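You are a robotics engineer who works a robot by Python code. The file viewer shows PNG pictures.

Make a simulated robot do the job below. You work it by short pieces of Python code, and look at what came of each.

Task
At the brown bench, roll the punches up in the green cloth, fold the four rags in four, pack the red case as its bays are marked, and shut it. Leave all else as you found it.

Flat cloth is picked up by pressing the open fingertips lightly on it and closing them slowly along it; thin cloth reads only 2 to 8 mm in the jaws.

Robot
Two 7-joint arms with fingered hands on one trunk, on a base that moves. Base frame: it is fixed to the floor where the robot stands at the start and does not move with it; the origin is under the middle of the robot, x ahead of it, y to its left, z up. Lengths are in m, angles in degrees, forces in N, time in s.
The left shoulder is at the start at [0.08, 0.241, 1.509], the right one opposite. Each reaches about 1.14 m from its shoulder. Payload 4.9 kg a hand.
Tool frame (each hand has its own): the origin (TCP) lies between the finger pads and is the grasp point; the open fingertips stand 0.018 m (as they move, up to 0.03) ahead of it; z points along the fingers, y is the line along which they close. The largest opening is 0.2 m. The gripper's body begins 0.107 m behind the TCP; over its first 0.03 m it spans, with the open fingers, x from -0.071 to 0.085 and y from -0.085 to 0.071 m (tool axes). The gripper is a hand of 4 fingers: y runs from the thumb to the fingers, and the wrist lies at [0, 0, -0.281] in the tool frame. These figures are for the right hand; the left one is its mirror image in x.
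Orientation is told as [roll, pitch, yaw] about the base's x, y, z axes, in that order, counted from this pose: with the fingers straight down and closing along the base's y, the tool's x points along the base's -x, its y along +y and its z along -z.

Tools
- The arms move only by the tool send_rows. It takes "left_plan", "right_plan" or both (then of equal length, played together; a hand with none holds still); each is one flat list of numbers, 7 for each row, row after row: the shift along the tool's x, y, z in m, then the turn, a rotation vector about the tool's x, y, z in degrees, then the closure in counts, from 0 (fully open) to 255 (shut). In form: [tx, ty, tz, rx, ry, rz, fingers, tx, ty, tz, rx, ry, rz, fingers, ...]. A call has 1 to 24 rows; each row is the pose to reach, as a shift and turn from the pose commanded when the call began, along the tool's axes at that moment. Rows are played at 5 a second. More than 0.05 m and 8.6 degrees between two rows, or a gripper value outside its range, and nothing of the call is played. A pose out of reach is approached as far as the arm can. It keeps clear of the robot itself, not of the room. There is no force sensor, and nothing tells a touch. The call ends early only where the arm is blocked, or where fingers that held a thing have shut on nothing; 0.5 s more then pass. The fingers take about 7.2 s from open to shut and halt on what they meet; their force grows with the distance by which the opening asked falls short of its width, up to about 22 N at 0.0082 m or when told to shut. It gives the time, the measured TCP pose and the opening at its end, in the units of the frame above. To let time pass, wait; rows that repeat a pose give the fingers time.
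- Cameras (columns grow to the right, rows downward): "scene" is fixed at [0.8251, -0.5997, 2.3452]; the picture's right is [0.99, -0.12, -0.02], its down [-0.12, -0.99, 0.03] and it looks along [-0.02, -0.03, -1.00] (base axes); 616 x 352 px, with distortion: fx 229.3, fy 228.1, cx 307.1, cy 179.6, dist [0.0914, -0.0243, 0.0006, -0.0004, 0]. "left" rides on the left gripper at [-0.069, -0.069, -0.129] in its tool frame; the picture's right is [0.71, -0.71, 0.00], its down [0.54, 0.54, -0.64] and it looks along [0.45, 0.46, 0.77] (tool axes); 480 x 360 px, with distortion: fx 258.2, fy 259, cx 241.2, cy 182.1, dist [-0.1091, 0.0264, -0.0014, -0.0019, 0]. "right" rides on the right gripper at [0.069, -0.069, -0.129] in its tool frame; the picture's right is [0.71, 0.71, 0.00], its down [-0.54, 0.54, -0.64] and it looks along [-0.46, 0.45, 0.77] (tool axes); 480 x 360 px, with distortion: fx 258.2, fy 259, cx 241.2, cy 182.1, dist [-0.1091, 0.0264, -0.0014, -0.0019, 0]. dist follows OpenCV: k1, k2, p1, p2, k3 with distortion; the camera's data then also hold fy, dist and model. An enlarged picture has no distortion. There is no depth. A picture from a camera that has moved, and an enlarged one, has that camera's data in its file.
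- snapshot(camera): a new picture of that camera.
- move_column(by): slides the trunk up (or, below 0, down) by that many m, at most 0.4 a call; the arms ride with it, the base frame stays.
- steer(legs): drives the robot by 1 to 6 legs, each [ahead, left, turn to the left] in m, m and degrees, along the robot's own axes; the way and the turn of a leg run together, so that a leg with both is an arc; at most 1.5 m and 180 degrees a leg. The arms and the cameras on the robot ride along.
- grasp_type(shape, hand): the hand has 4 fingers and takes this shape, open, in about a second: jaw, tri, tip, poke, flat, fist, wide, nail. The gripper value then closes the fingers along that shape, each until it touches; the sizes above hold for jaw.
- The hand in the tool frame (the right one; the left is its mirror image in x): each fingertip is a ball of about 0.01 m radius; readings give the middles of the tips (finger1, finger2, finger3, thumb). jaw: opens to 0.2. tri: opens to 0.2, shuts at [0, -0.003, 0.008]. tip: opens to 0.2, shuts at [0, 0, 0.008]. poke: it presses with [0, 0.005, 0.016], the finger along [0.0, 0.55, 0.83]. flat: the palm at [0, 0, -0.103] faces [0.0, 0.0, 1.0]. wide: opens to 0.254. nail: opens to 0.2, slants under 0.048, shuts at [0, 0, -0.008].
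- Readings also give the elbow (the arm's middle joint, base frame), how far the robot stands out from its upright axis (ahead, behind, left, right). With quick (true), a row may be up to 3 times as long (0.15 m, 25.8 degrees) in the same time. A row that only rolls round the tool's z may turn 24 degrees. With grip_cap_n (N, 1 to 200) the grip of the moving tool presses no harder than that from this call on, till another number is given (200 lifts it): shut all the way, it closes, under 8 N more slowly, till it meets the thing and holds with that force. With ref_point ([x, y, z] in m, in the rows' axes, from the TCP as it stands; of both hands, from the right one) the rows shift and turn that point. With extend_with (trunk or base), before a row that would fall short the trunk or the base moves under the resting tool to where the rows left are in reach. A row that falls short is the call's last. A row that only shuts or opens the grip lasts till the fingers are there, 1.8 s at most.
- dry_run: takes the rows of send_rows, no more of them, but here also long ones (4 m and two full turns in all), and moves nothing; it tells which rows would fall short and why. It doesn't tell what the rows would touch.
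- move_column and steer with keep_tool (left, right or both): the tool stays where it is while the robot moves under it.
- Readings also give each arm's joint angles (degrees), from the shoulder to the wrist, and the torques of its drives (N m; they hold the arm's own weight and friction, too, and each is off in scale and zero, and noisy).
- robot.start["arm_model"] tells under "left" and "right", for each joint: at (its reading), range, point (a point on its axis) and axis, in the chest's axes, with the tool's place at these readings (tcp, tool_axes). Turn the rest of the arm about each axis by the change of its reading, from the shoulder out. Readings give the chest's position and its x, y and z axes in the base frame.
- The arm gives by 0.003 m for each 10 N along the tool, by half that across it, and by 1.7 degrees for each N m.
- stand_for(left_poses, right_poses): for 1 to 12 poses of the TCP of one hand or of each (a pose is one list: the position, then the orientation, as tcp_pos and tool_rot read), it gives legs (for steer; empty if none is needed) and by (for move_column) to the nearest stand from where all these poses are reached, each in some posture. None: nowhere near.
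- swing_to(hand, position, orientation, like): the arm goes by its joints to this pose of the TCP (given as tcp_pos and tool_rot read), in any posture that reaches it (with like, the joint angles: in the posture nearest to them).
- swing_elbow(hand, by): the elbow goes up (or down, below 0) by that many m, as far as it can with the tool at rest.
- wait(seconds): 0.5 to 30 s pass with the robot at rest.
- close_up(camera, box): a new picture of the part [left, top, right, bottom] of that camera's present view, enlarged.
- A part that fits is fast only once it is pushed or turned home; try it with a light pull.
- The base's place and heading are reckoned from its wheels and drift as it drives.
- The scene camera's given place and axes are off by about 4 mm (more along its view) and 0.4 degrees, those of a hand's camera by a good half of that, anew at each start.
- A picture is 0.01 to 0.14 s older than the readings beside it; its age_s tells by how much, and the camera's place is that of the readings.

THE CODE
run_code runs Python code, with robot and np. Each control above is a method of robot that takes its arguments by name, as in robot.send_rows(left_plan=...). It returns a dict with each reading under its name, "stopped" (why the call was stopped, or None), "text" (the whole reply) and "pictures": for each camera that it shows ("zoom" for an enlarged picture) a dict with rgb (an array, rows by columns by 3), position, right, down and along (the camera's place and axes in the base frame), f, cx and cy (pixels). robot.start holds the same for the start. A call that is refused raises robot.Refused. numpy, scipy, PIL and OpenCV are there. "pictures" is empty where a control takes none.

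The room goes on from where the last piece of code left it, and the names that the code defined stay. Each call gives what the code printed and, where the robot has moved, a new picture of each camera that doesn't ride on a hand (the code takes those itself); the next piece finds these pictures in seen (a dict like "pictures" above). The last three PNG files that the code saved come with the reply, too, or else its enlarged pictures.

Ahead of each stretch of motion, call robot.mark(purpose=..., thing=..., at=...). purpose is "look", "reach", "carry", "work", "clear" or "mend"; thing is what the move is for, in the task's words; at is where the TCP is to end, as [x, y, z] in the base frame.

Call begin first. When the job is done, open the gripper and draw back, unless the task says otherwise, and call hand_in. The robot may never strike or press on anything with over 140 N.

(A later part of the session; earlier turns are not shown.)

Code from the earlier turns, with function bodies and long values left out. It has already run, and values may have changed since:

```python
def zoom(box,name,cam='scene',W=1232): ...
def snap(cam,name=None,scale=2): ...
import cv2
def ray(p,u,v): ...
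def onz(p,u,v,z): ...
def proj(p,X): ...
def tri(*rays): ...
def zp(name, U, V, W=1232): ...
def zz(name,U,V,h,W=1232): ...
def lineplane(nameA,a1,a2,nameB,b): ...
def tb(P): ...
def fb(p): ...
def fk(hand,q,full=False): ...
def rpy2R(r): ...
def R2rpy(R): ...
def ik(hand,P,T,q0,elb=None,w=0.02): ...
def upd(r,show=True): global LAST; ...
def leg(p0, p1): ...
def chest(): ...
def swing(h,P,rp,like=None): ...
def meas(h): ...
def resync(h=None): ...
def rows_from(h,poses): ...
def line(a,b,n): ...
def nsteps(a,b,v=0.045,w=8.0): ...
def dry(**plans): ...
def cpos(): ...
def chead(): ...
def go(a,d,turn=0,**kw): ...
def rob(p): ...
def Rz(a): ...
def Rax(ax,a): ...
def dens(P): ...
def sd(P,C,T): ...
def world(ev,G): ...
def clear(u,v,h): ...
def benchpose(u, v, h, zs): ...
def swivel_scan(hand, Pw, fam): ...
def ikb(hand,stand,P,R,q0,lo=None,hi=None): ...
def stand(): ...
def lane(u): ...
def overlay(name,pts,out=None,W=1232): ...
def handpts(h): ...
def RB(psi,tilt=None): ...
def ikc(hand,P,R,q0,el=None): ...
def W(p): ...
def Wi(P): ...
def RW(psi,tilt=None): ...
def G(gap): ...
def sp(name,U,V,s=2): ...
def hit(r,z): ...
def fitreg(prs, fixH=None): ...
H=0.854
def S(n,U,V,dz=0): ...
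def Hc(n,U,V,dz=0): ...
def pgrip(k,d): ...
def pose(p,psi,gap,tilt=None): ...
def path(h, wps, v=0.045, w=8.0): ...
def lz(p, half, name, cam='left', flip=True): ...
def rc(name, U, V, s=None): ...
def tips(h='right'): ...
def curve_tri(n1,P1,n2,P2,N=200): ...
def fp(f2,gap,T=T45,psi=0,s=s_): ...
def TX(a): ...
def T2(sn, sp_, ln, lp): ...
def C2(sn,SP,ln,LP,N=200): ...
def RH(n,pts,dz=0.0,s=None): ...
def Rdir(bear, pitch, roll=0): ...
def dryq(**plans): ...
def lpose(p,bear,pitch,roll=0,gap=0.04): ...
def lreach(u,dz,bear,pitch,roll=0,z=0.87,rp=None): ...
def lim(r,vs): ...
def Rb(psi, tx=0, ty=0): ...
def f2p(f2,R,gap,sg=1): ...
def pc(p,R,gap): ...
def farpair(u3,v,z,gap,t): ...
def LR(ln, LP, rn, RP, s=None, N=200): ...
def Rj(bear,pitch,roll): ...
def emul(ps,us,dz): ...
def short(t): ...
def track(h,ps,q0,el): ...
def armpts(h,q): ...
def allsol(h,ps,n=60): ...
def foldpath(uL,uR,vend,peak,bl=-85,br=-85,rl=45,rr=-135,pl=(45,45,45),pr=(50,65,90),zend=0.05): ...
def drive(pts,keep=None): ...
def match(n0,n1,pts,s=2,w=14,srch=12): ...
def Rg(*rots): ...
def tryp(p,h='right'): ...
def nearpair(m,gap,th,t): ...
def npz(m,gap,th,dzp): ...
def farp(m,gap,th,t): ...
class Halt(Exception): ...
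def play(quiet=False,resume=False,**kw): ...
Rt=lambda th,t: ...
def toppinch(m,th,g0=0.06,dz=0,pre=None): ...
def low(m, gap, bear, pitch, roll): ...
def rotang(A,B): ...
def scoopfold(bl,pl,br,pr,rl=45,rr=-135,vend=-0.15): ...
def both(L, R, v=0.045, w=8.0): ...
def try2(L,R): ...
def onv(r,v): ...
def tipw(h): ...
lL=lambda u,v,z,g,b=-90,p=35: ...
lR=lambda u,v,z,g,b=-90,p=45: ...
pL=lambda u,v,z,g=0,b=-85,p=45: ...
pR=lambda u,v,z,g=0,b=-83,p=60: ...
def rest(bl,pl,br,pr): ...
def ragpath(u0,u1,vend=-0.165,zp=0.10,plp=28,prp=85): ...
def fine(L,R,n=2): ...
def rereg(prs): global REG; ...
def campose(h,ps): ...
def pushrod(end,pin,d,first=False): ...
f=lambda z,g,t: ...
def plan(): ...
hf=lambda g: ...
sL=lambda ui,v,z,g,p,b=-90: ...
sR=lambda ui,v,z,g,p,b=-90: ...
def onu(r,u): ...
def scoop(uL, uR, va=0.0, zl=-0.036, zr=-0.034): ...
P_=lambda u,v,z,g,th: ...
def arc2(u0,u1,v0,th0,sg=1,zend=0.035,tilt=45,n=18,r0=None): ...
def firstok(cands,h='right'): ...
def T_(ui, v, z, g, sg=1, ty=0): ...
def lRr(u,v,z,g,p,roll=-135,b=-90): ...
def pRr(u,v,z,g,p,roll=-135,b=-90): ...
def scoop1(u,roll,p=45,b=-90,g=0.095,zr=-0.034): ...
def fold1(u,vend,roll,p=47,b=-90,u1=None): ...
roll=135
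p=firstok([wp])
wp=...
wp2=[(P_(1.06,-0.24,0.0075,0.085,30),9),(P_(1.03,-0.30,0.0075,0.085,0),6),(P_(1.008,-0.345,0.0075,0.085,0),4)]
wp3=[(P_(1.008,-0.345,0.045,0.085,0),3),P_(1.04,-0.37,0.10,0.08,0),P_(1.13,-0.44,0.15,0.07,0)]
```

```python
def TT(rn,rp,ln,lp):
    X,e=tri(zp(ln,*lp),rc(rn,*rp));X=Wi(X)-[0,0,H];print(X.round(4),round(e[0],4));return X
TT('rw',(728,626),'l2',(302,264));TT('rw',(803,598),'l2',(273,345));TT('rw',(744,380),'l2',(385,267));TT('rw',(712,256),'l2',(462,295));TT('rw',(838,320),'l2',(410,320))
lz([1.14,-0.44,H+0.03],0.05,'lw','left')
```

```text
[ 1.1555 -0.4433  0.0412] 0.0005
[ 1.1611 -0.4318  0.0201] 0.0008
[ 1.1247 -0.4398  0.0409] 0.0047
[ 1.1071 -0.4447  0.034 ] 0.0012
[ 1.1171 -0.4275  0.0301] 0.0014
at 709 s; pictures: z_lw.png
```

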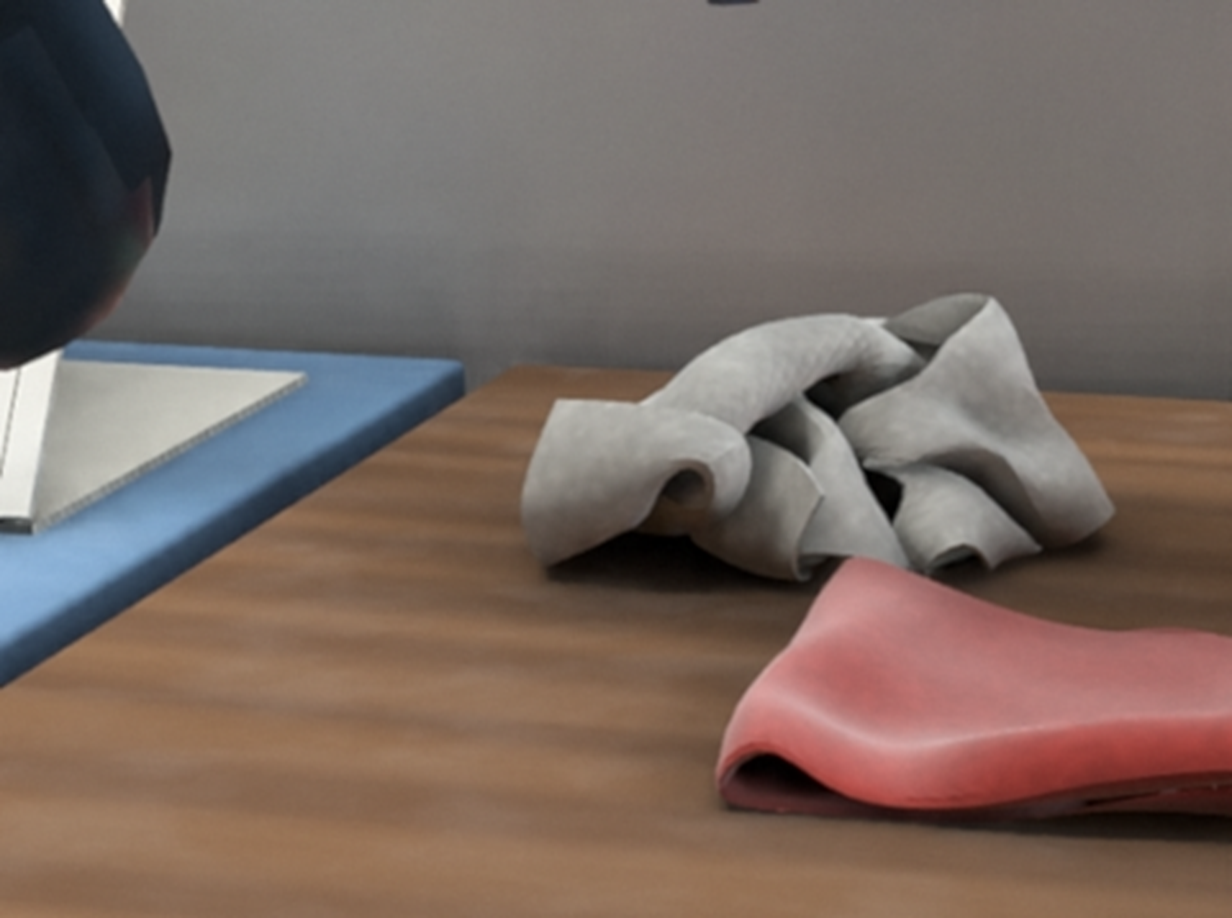

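```python
wp=[(P_(1.144,-0.438,0.075,0.037,0),6),(P_(1.144,-0.438,0.031,0.037,0),4)]
p=firstok([wp])
if p:
    play(right=p,resume=True);print(tipw('right'))
    lz([1.14,-0.44,H+0.03],0.05,'lw','left');lz([1.14,-0.44,H+0.03],0.06,'rw','right',flip=False)
```

```text
cand 0 10
right t 711.4 tcp [ 1.1438 -0.4386  0.893 ] err [-0.2 -0.6  0. ] gap 0.0369 q [-42.4, -54.3, 115.5, 47.1, 47.9, -81.5, -97.5]
[[ 1.123  -0.4192  0.0309]
 [ 1.1638 -0.4188  0.0318]
 [ 1.1635 -0.458   0.0315]
 [ 1.1241 -0.458   0.0305]]
at 711 s; pictures: scene, z_lw.png, z_rw.png
```

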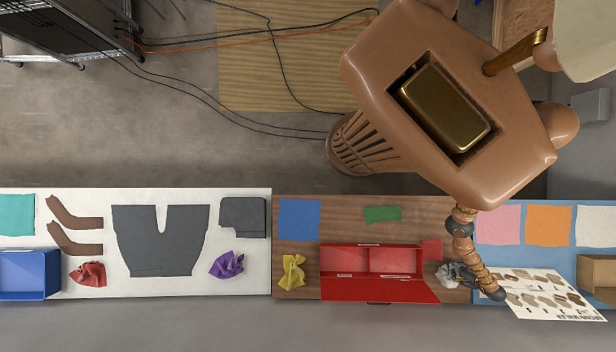

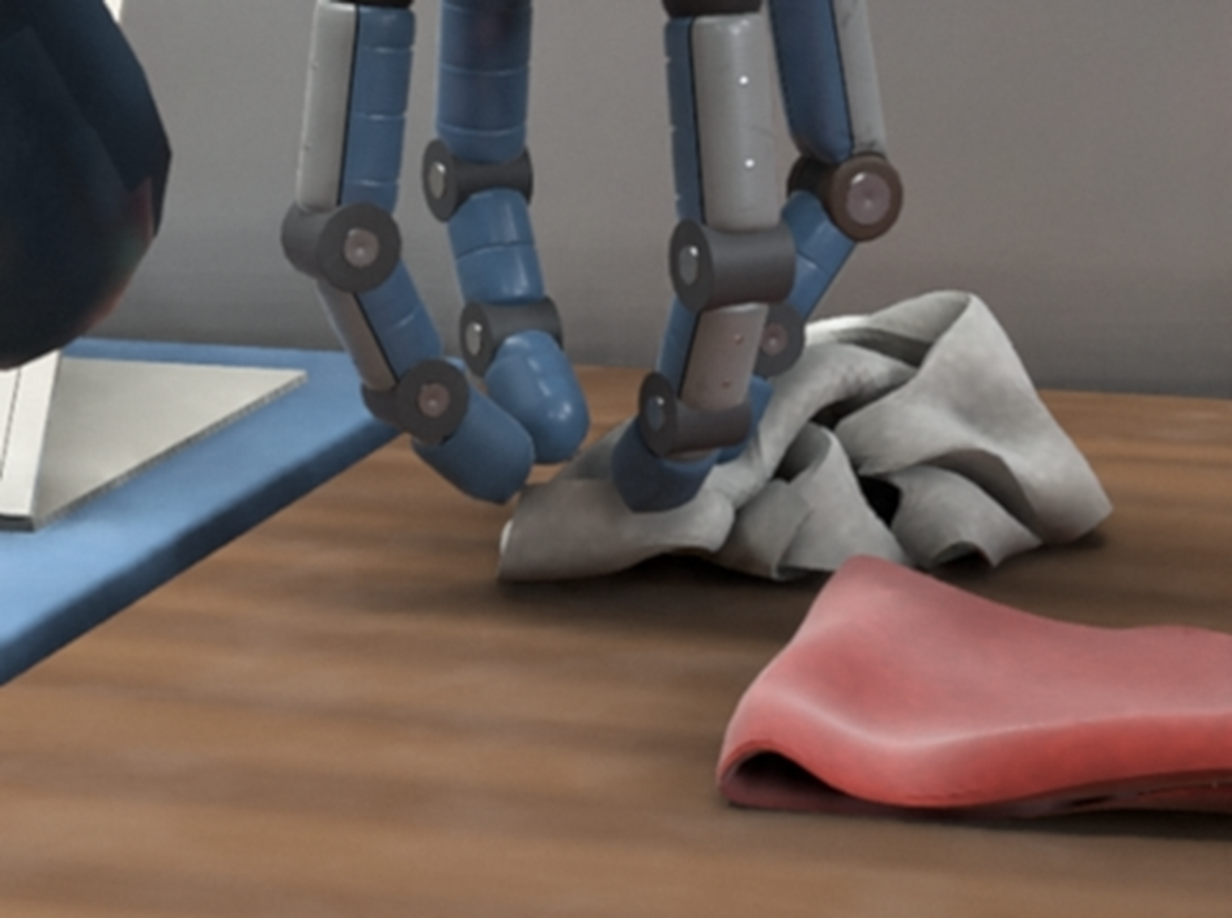

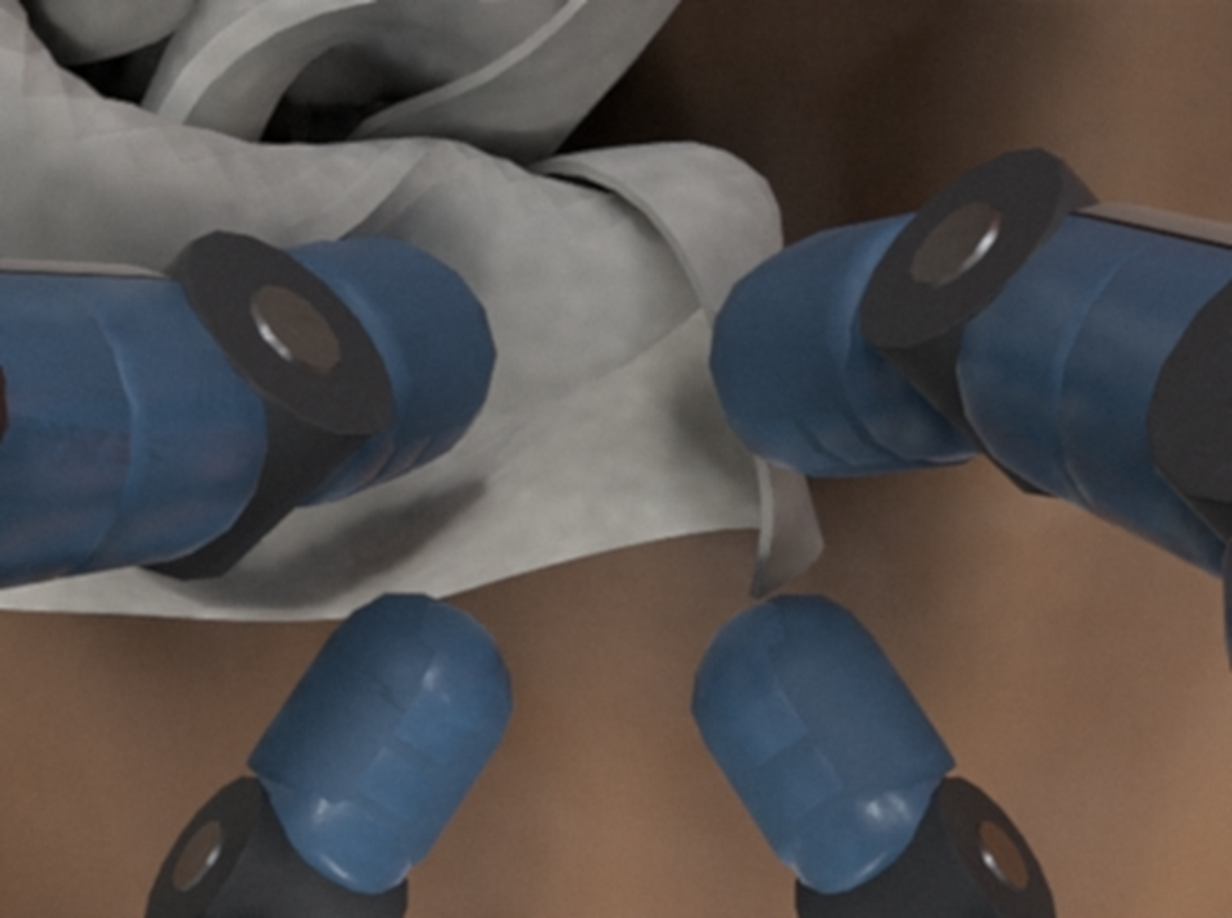

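```python
TT('rw',(757,597),'lw',(527,485));TT('rw',(822,545),'lw',(500,578))
wp=[(P_(1.147,-0.43,0.045,0.042,0),2),(P_(1.147,-0.42,0.04,0.042,0),2)]
p=firstok([wp])
if p:
    play(right=p,resume=True);print(tipw('right'))
    lz([1.14,-0.44,H+0.03],0.05,'lw','left');lz([1.14,-0.43,H+0.025],0.06,'rw','right',flip=False)
```

```text
[ 1.1578 -0.4239  0.0241] 0.001
[ 1.1635 -0.4148  0.0042] 0.0028
cand 0 4
right t 712.6 tcp [ 1.1466 -0.4204  0.9021] err [-0.5 -0.3  0.1] gap 0.0417 q [-39.2, -52.6, 114.0, 54.5, 46.8, -84.5, -94.2]
[[ 1.1246 -0.3975  0.0405]
 [ 1.1684 -0.3984  0.0399]
 [ 1.1678 -0.4418  0.0403]
 [ 1.125  -0.4426  0.04  ]]
at 713 s; pictures: scene, z_lw.png, z_rw.png
```

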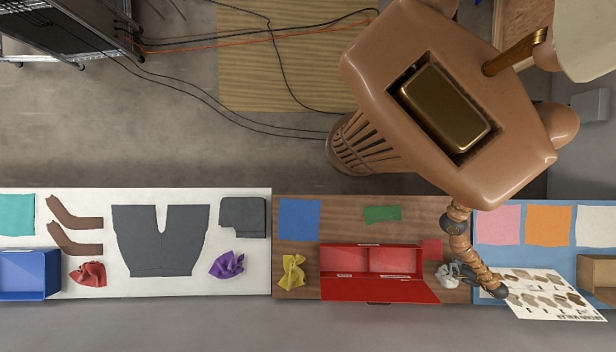

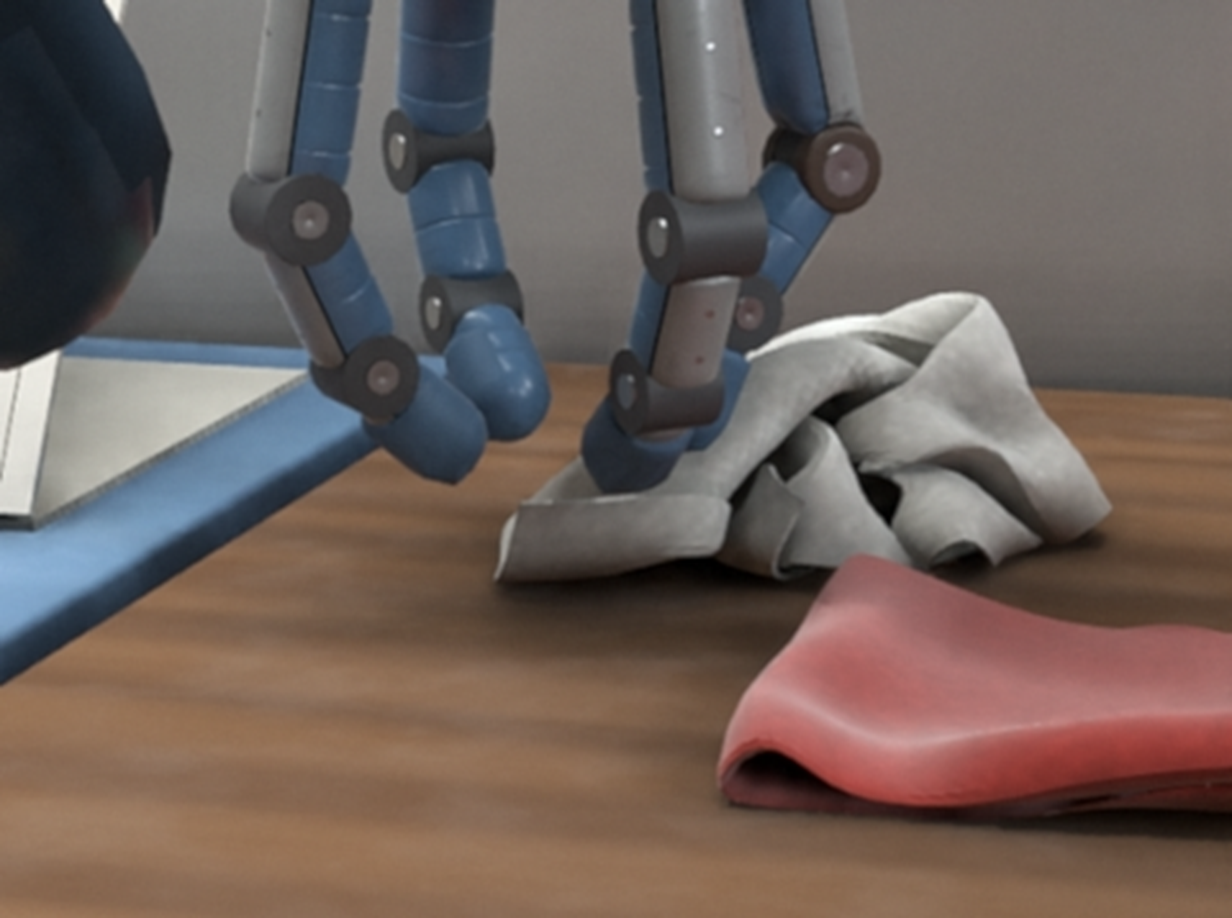

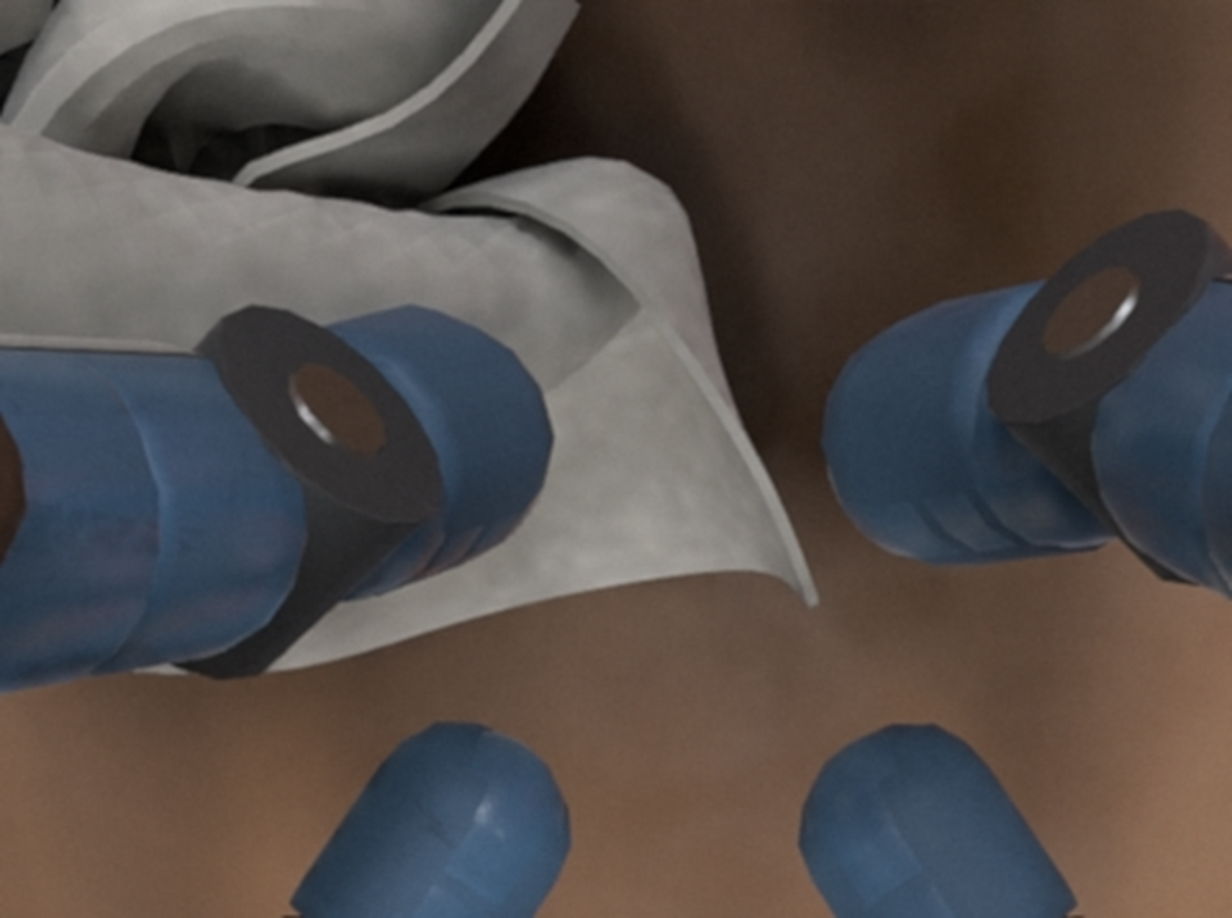

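```python
TT('rw',(815,603),'lw',(520,503))
wp=[(P_(1.143,-0.416,0.026,0.042,5),2),(P_(1.143,-0.416,0.0125,0.042,5),3),(P_(1.143,-0.419,0.0105,0.02,5),5),(P_(1.143,-0.42,0.008,0.0,5),6)]
p=firstok([wp])
if p:
    play(right=p,resume=True,grip_cap_n=14);print(tipw('right'))
    robot.mark(purpose='carry',thing='white rag',at=[float(x) for x in W([1.18,-0.12,H+0.4])])
    play(right=path('right',[(P_(1.146,-0.415,0.06,0,5),4)]),resume=True)
    lz([1.14,-0.44,H+0.03],0.05,'lw','left');lz([1.14,-0.42,H+0.05],0.06,'rw','right',flip=False)
```

```text
[ 1.1543 -0.4089  0.0231] 0.0007
cand 0 16
right t 717.0 tcp [ 1.1429 -0.4204  0.8708] err [-0.1 -0.4  0.8] gap 0.0207 q [-40.7, -52.4, 112.8, 49.6, 47.8, -80.5, -100.5]
[[ 1.1347 -0.4124  0.0135]
 [ 1.1494 -0.4112  0.0142]
 [ 1.1496 -0.4289  0.0129]
 [ 1.1341 -0.4297  0.0118]]
right t 718.3 tcp [ 1.1465 -0.4156  0.923 ] err [ 0.4 -0.7  1. ] gap 0.018 q [-37.5, -53.0, 113.2, 58.7, 47.3, -87.3, -97.2]
at 718 s; pictures: scene, z_lw.png, z_rw.png
```

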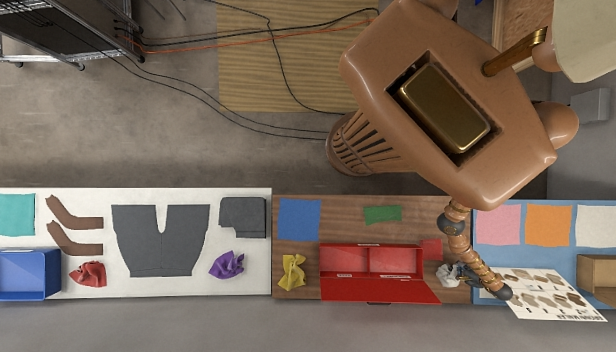

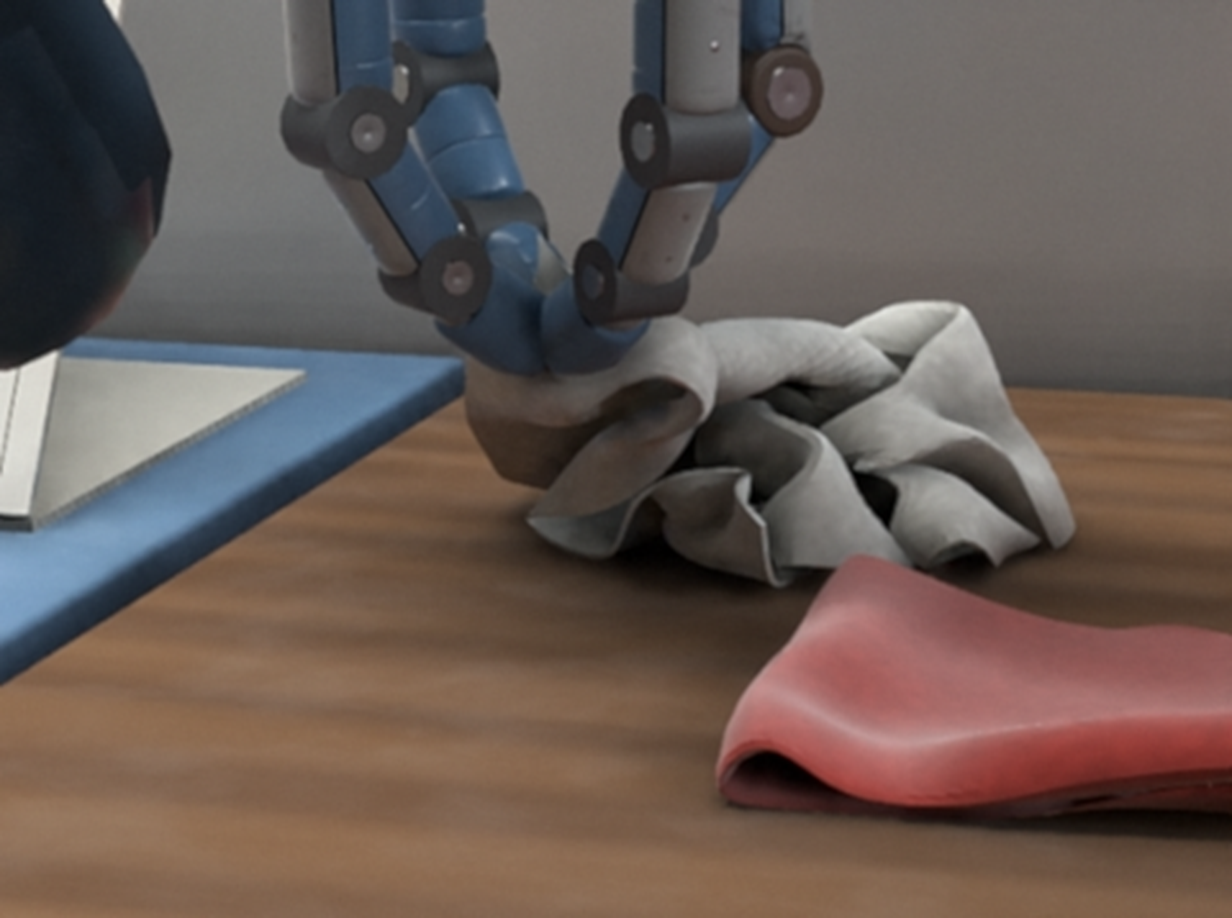

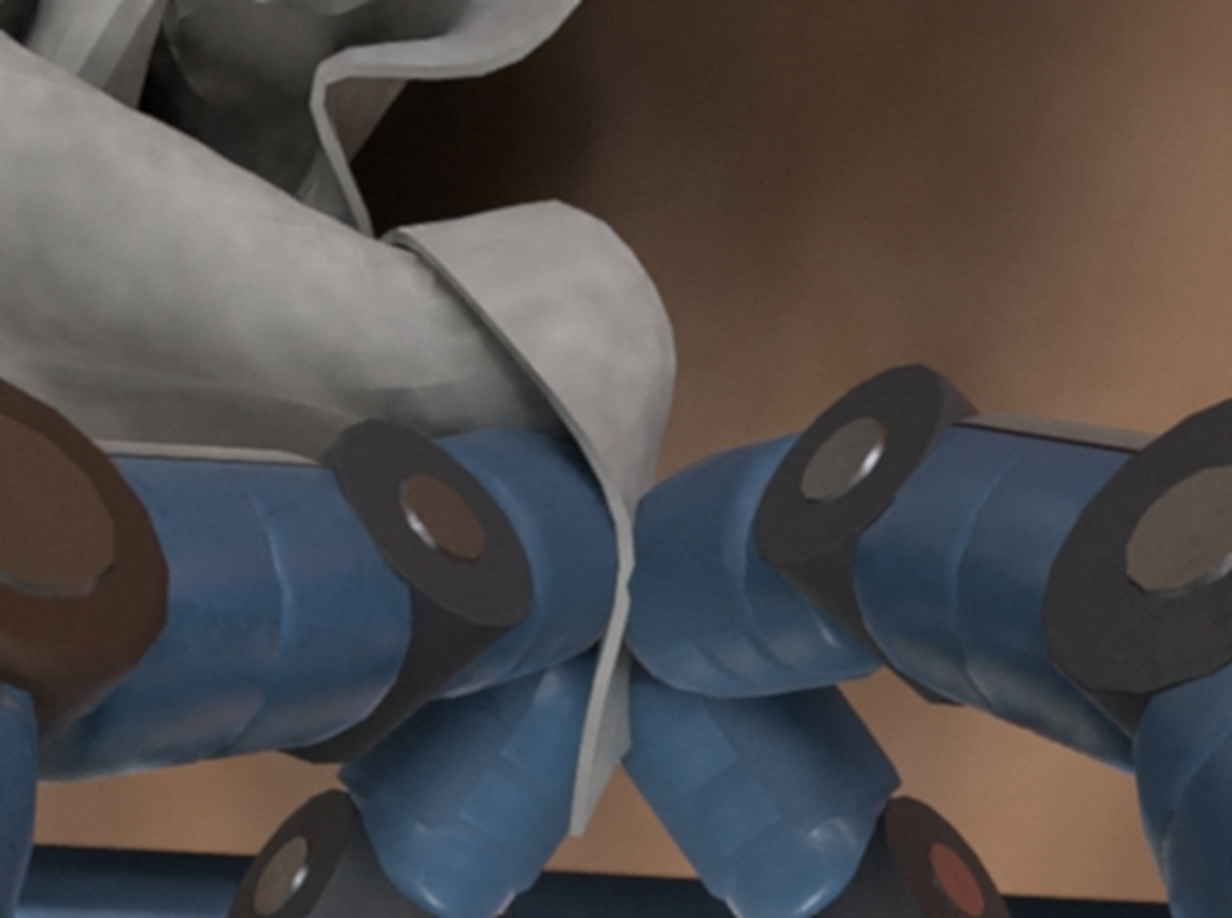

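```python
for pp_ in (70,55,40):
  for end in ([1.17,-0.17,0.40],[1.17,-0.25,0.40],[1.17,-0.1,0.38]):
    wp=[pR(1.15,-0.42,0.2,0,-88,(90+pp_)/2+5),pR(1.15,-0.38,0.34,0,-88,pp_+5),pR(*end,0,-88,pp_)]
    p=path('right',wp);t=dryq(right=p);print(pp_,end,len(p),t[0][:230])
```

```text
70 [1.17, -0.17, 0.4] 13 right hand would fall short: row 13 (row 13: joint 2, 6 at its end (1 is at the shoulder); short by 0.045 m and 1.0 degrees; another posture of the arm reaches the last pose; with extend_with the robot looks for a place from which
70 [1.17, -0.25, 0.4] 12 every row is in reach
70 [1.17, -0.1, 0.38] 15 right hand would fall short: row 14, 15 (row 14: joint 2, 6 at its end (1 is at the shoulder); short by 0.03 m and 1.0 degrees; another posture of the arm reaches the last pose; with extend_with the robot looks for a place from wh
55 [1.17, -0.17, 0.4] 13 right hand would fall short: row 13 (row 13: joint 2, 6 at its end (1 is at the shoulder); short by 0.042 m and 1.0 degrees; another posture of the arm reaches the last pose; with extend_with the robot looks for a place from which
55 [1.17, -0.25, 0.4] 12 every row is in reach
55 [1.17, -0.1, 0.38] 15 right hand would fall short: row 14, 15 (row 14: joint 2, 6 at its end (1 is at the shoulder); short by 0.042 m and 1.0 degrees; another posture of the arm reaches the last pose; with extend_with the robot looks for a place from w
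40 [1.17, -0.17, 0.4] 13 every row is in reach
40 [1.17, -0.25, 0.4] 12 every row is in reach
40 [1.17, -0.1, 0.38] 15 right hand would fall short: row 15 (row 15: the arm would meet the other arm; short by 0.034 m and 1.0 degrees; the last pose is in reach with the trunk moved by 0.05 m; with extend_with the robot looks for a place from which the
at 718 s; pictures: scene
```

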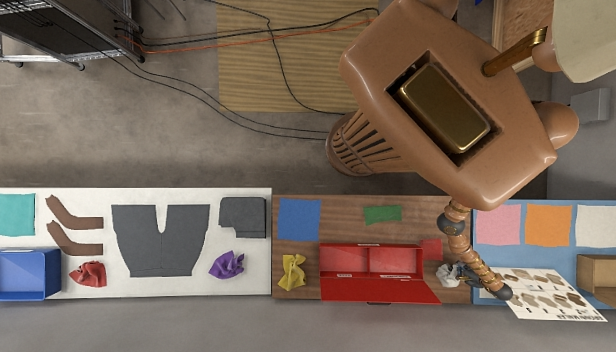

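```python
wp=[(pR(1.15,-0.445,0.2,0,-87,78),6),(pR(1.15,-0.44,0.36,0,-88,62),6),(pR(1.16,-0.36,0.40,0,-88,56),3),(pR(1.17,-0.25,0.40,0,-88,52),4)]
p=firstok([wp])
if p:
    play(right=p,resume=True)
    snap('left','l1');snap('right','r1');lz([1.14,-0.25,H+0.2],0.3,'l2','left')
```

```text
cand 0 19
right t 722.5 tcp [ 1.1694 -0.2447  1.2603] err [-0.4  0.4 -0. ] gap 0.018 q [-22.8, -63.3, 101.2, 131.4, 33.2, -115.2, -54.2]
at 724 s; pictures: scene, s_l1.png, s_r1.png, z_l2.png
```

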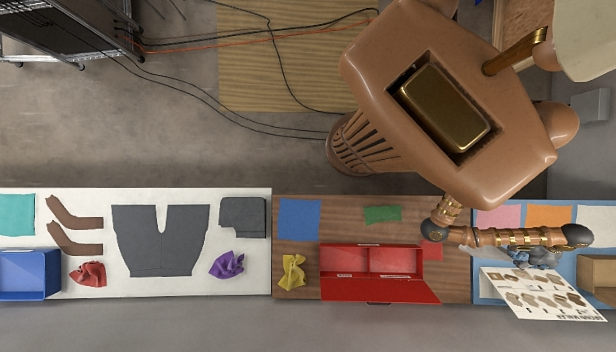

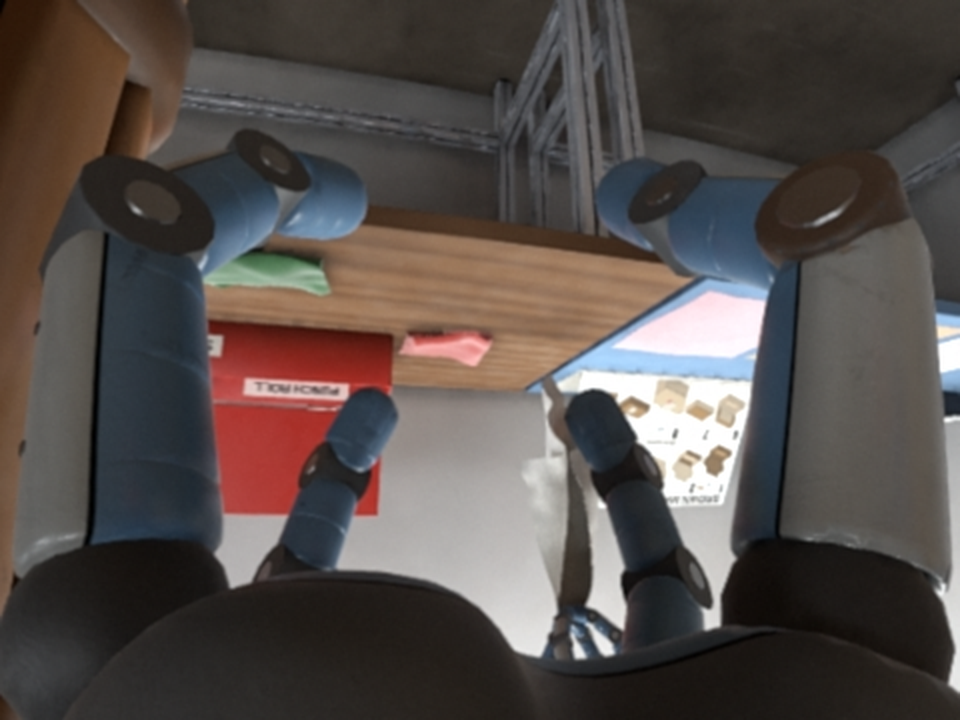

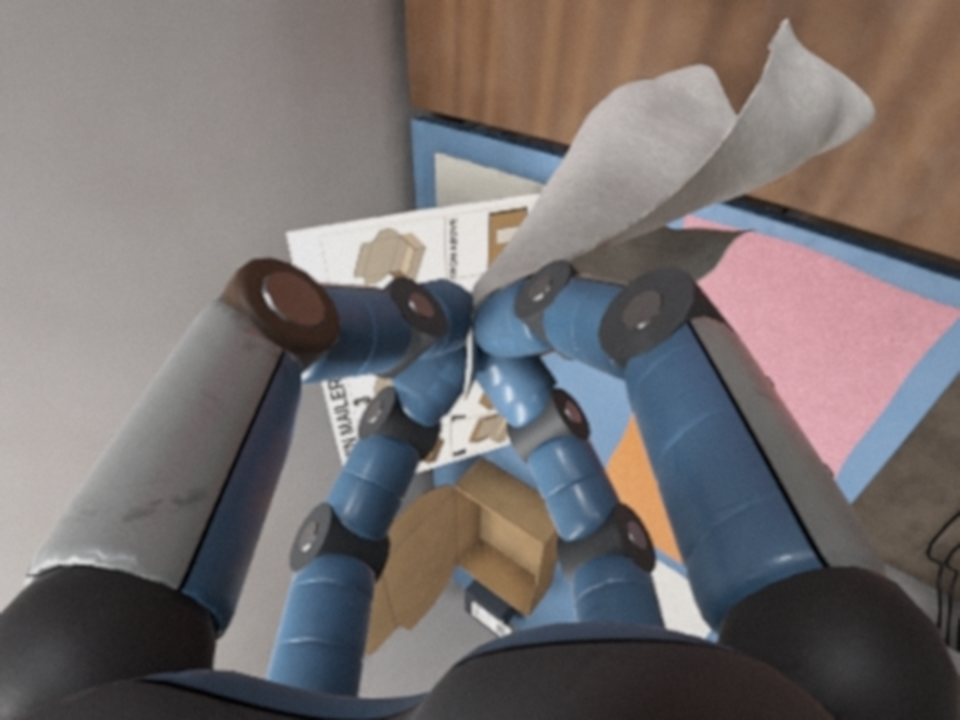

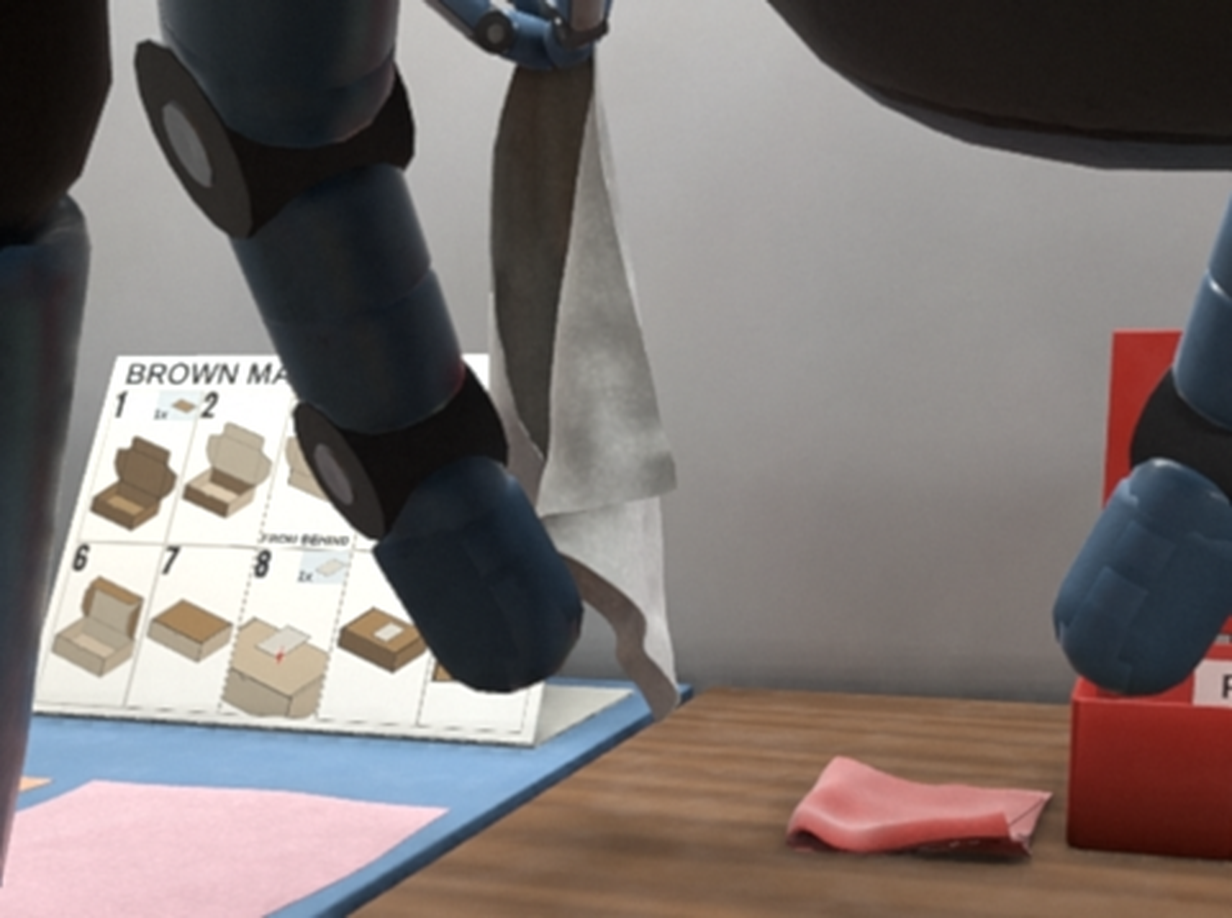

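```python
def TR(rn,rp,ln,lp):
    X,e=tri(zp(ln,*lp),rc(rn,rp[0],rp[1],2));X=Wi(X)-[0,0,H];print(X.round(4),round(e[0],4));return X
snap('right','r1');lz([1.12,-0.22,H+0.17],0.13,'l3','left');lz([1.12,-0.25,H+0.15],0.16,'a1','scene')
TR('r1',(785,20),'l2',(676,488));TR('r1',(875,112),'l2',(540,515));TR('r1',(712,68),'l2',(680,700));TR('r1',(752,232),'l2',(545,460))
```

```text
[ 1.0974 -0.2246  0.1942] 0.0077
[ 1.1356 -0.1683  0.1837] 0.0138
[ 1.1337 -0.2904  0.0741] 0.0027
[ 1.1788 -0.2105  0.2105] 0.0114
at 728 s; pictures: s_r1.png, z_l3.png, z_a1.png
```

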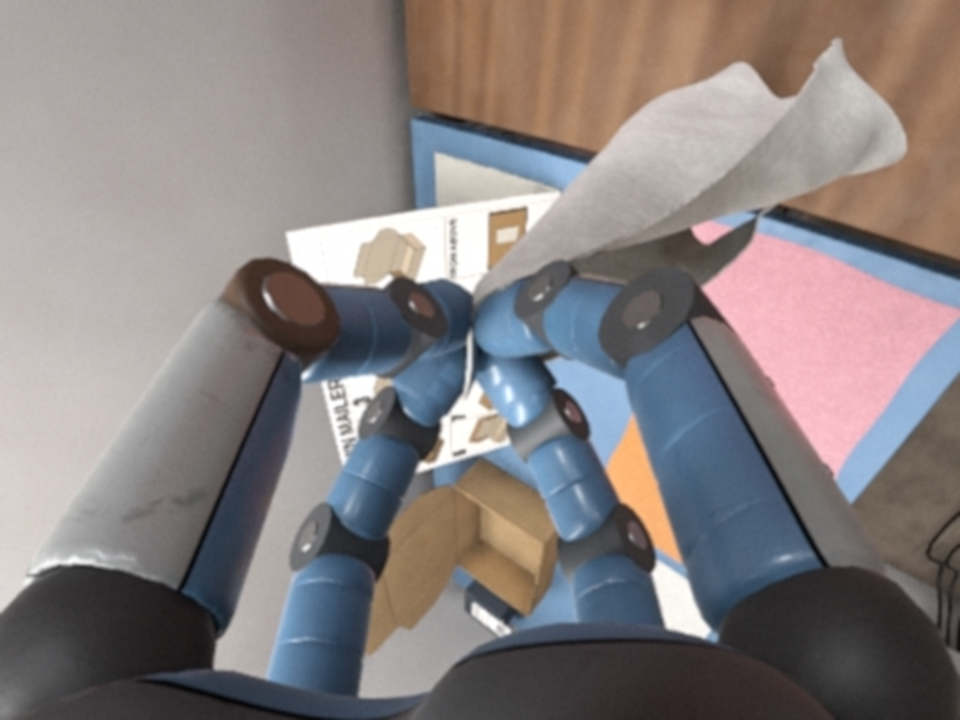

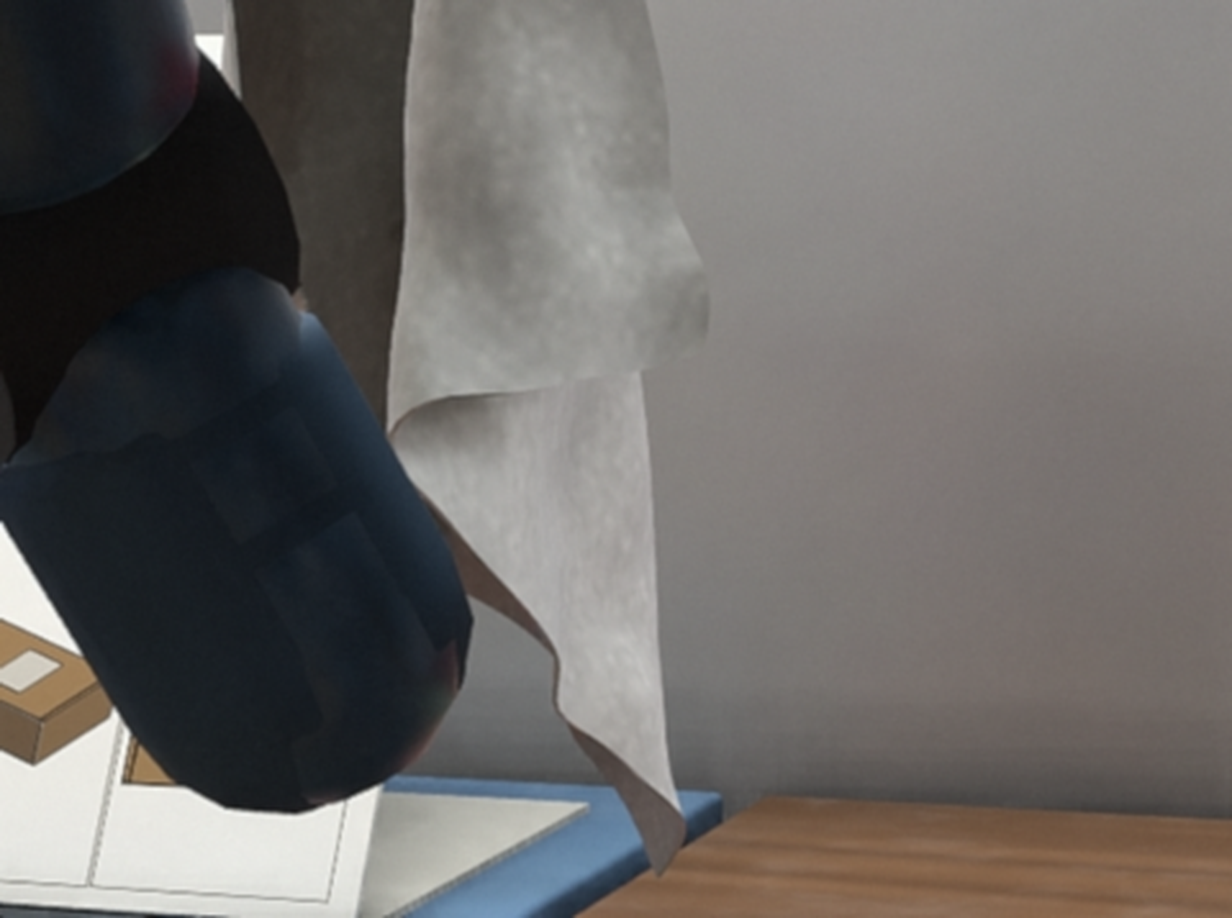

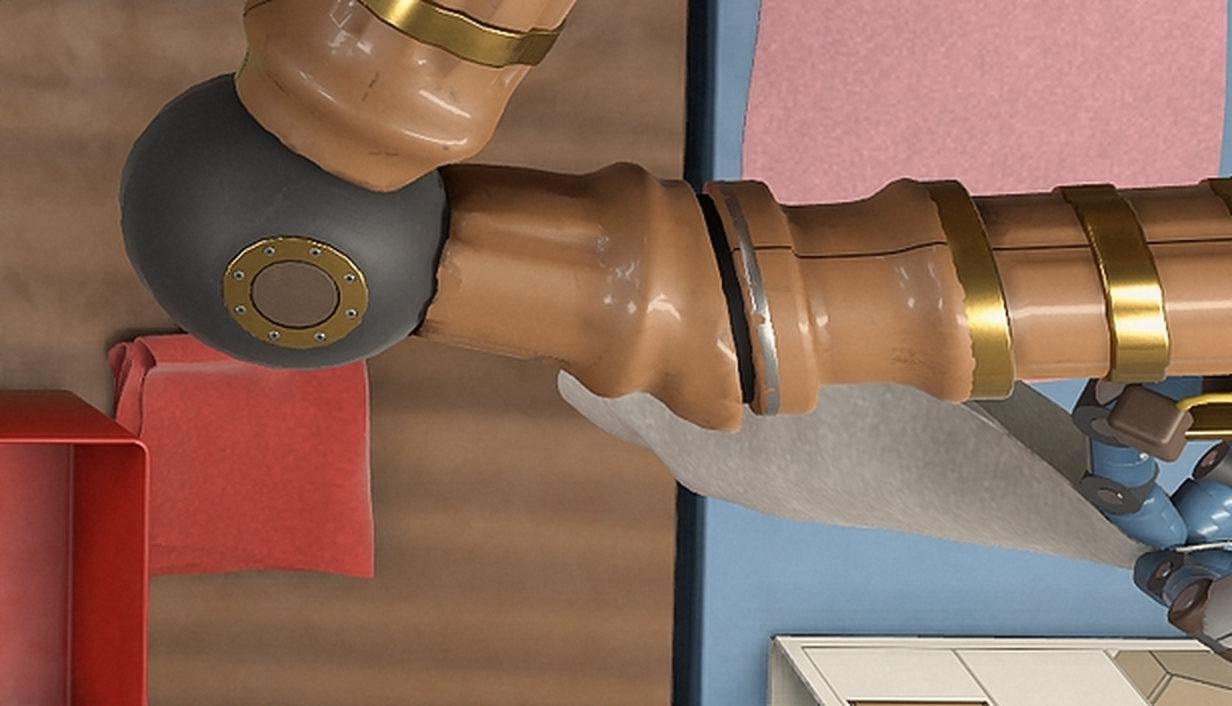

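```python
import time
a=snap('right')['rgb'].astype(float);time.sleep(1.5);b=snap('right','r1')['rgb'].astype(float)
print(np.abs(cv2.blur(a,(5,5))-cv2.blur(b,(5,5))).max())
lz([1.12,-0.21,H+0.2],0.09,'l3','left');lz([1.12,-0.21,H+0.2],0.09,'r3','right',flip=False)
```

```text
30.120000000000005
at 730 s; pictures: s_r1.png, z_l3.png, z_r3.png
```

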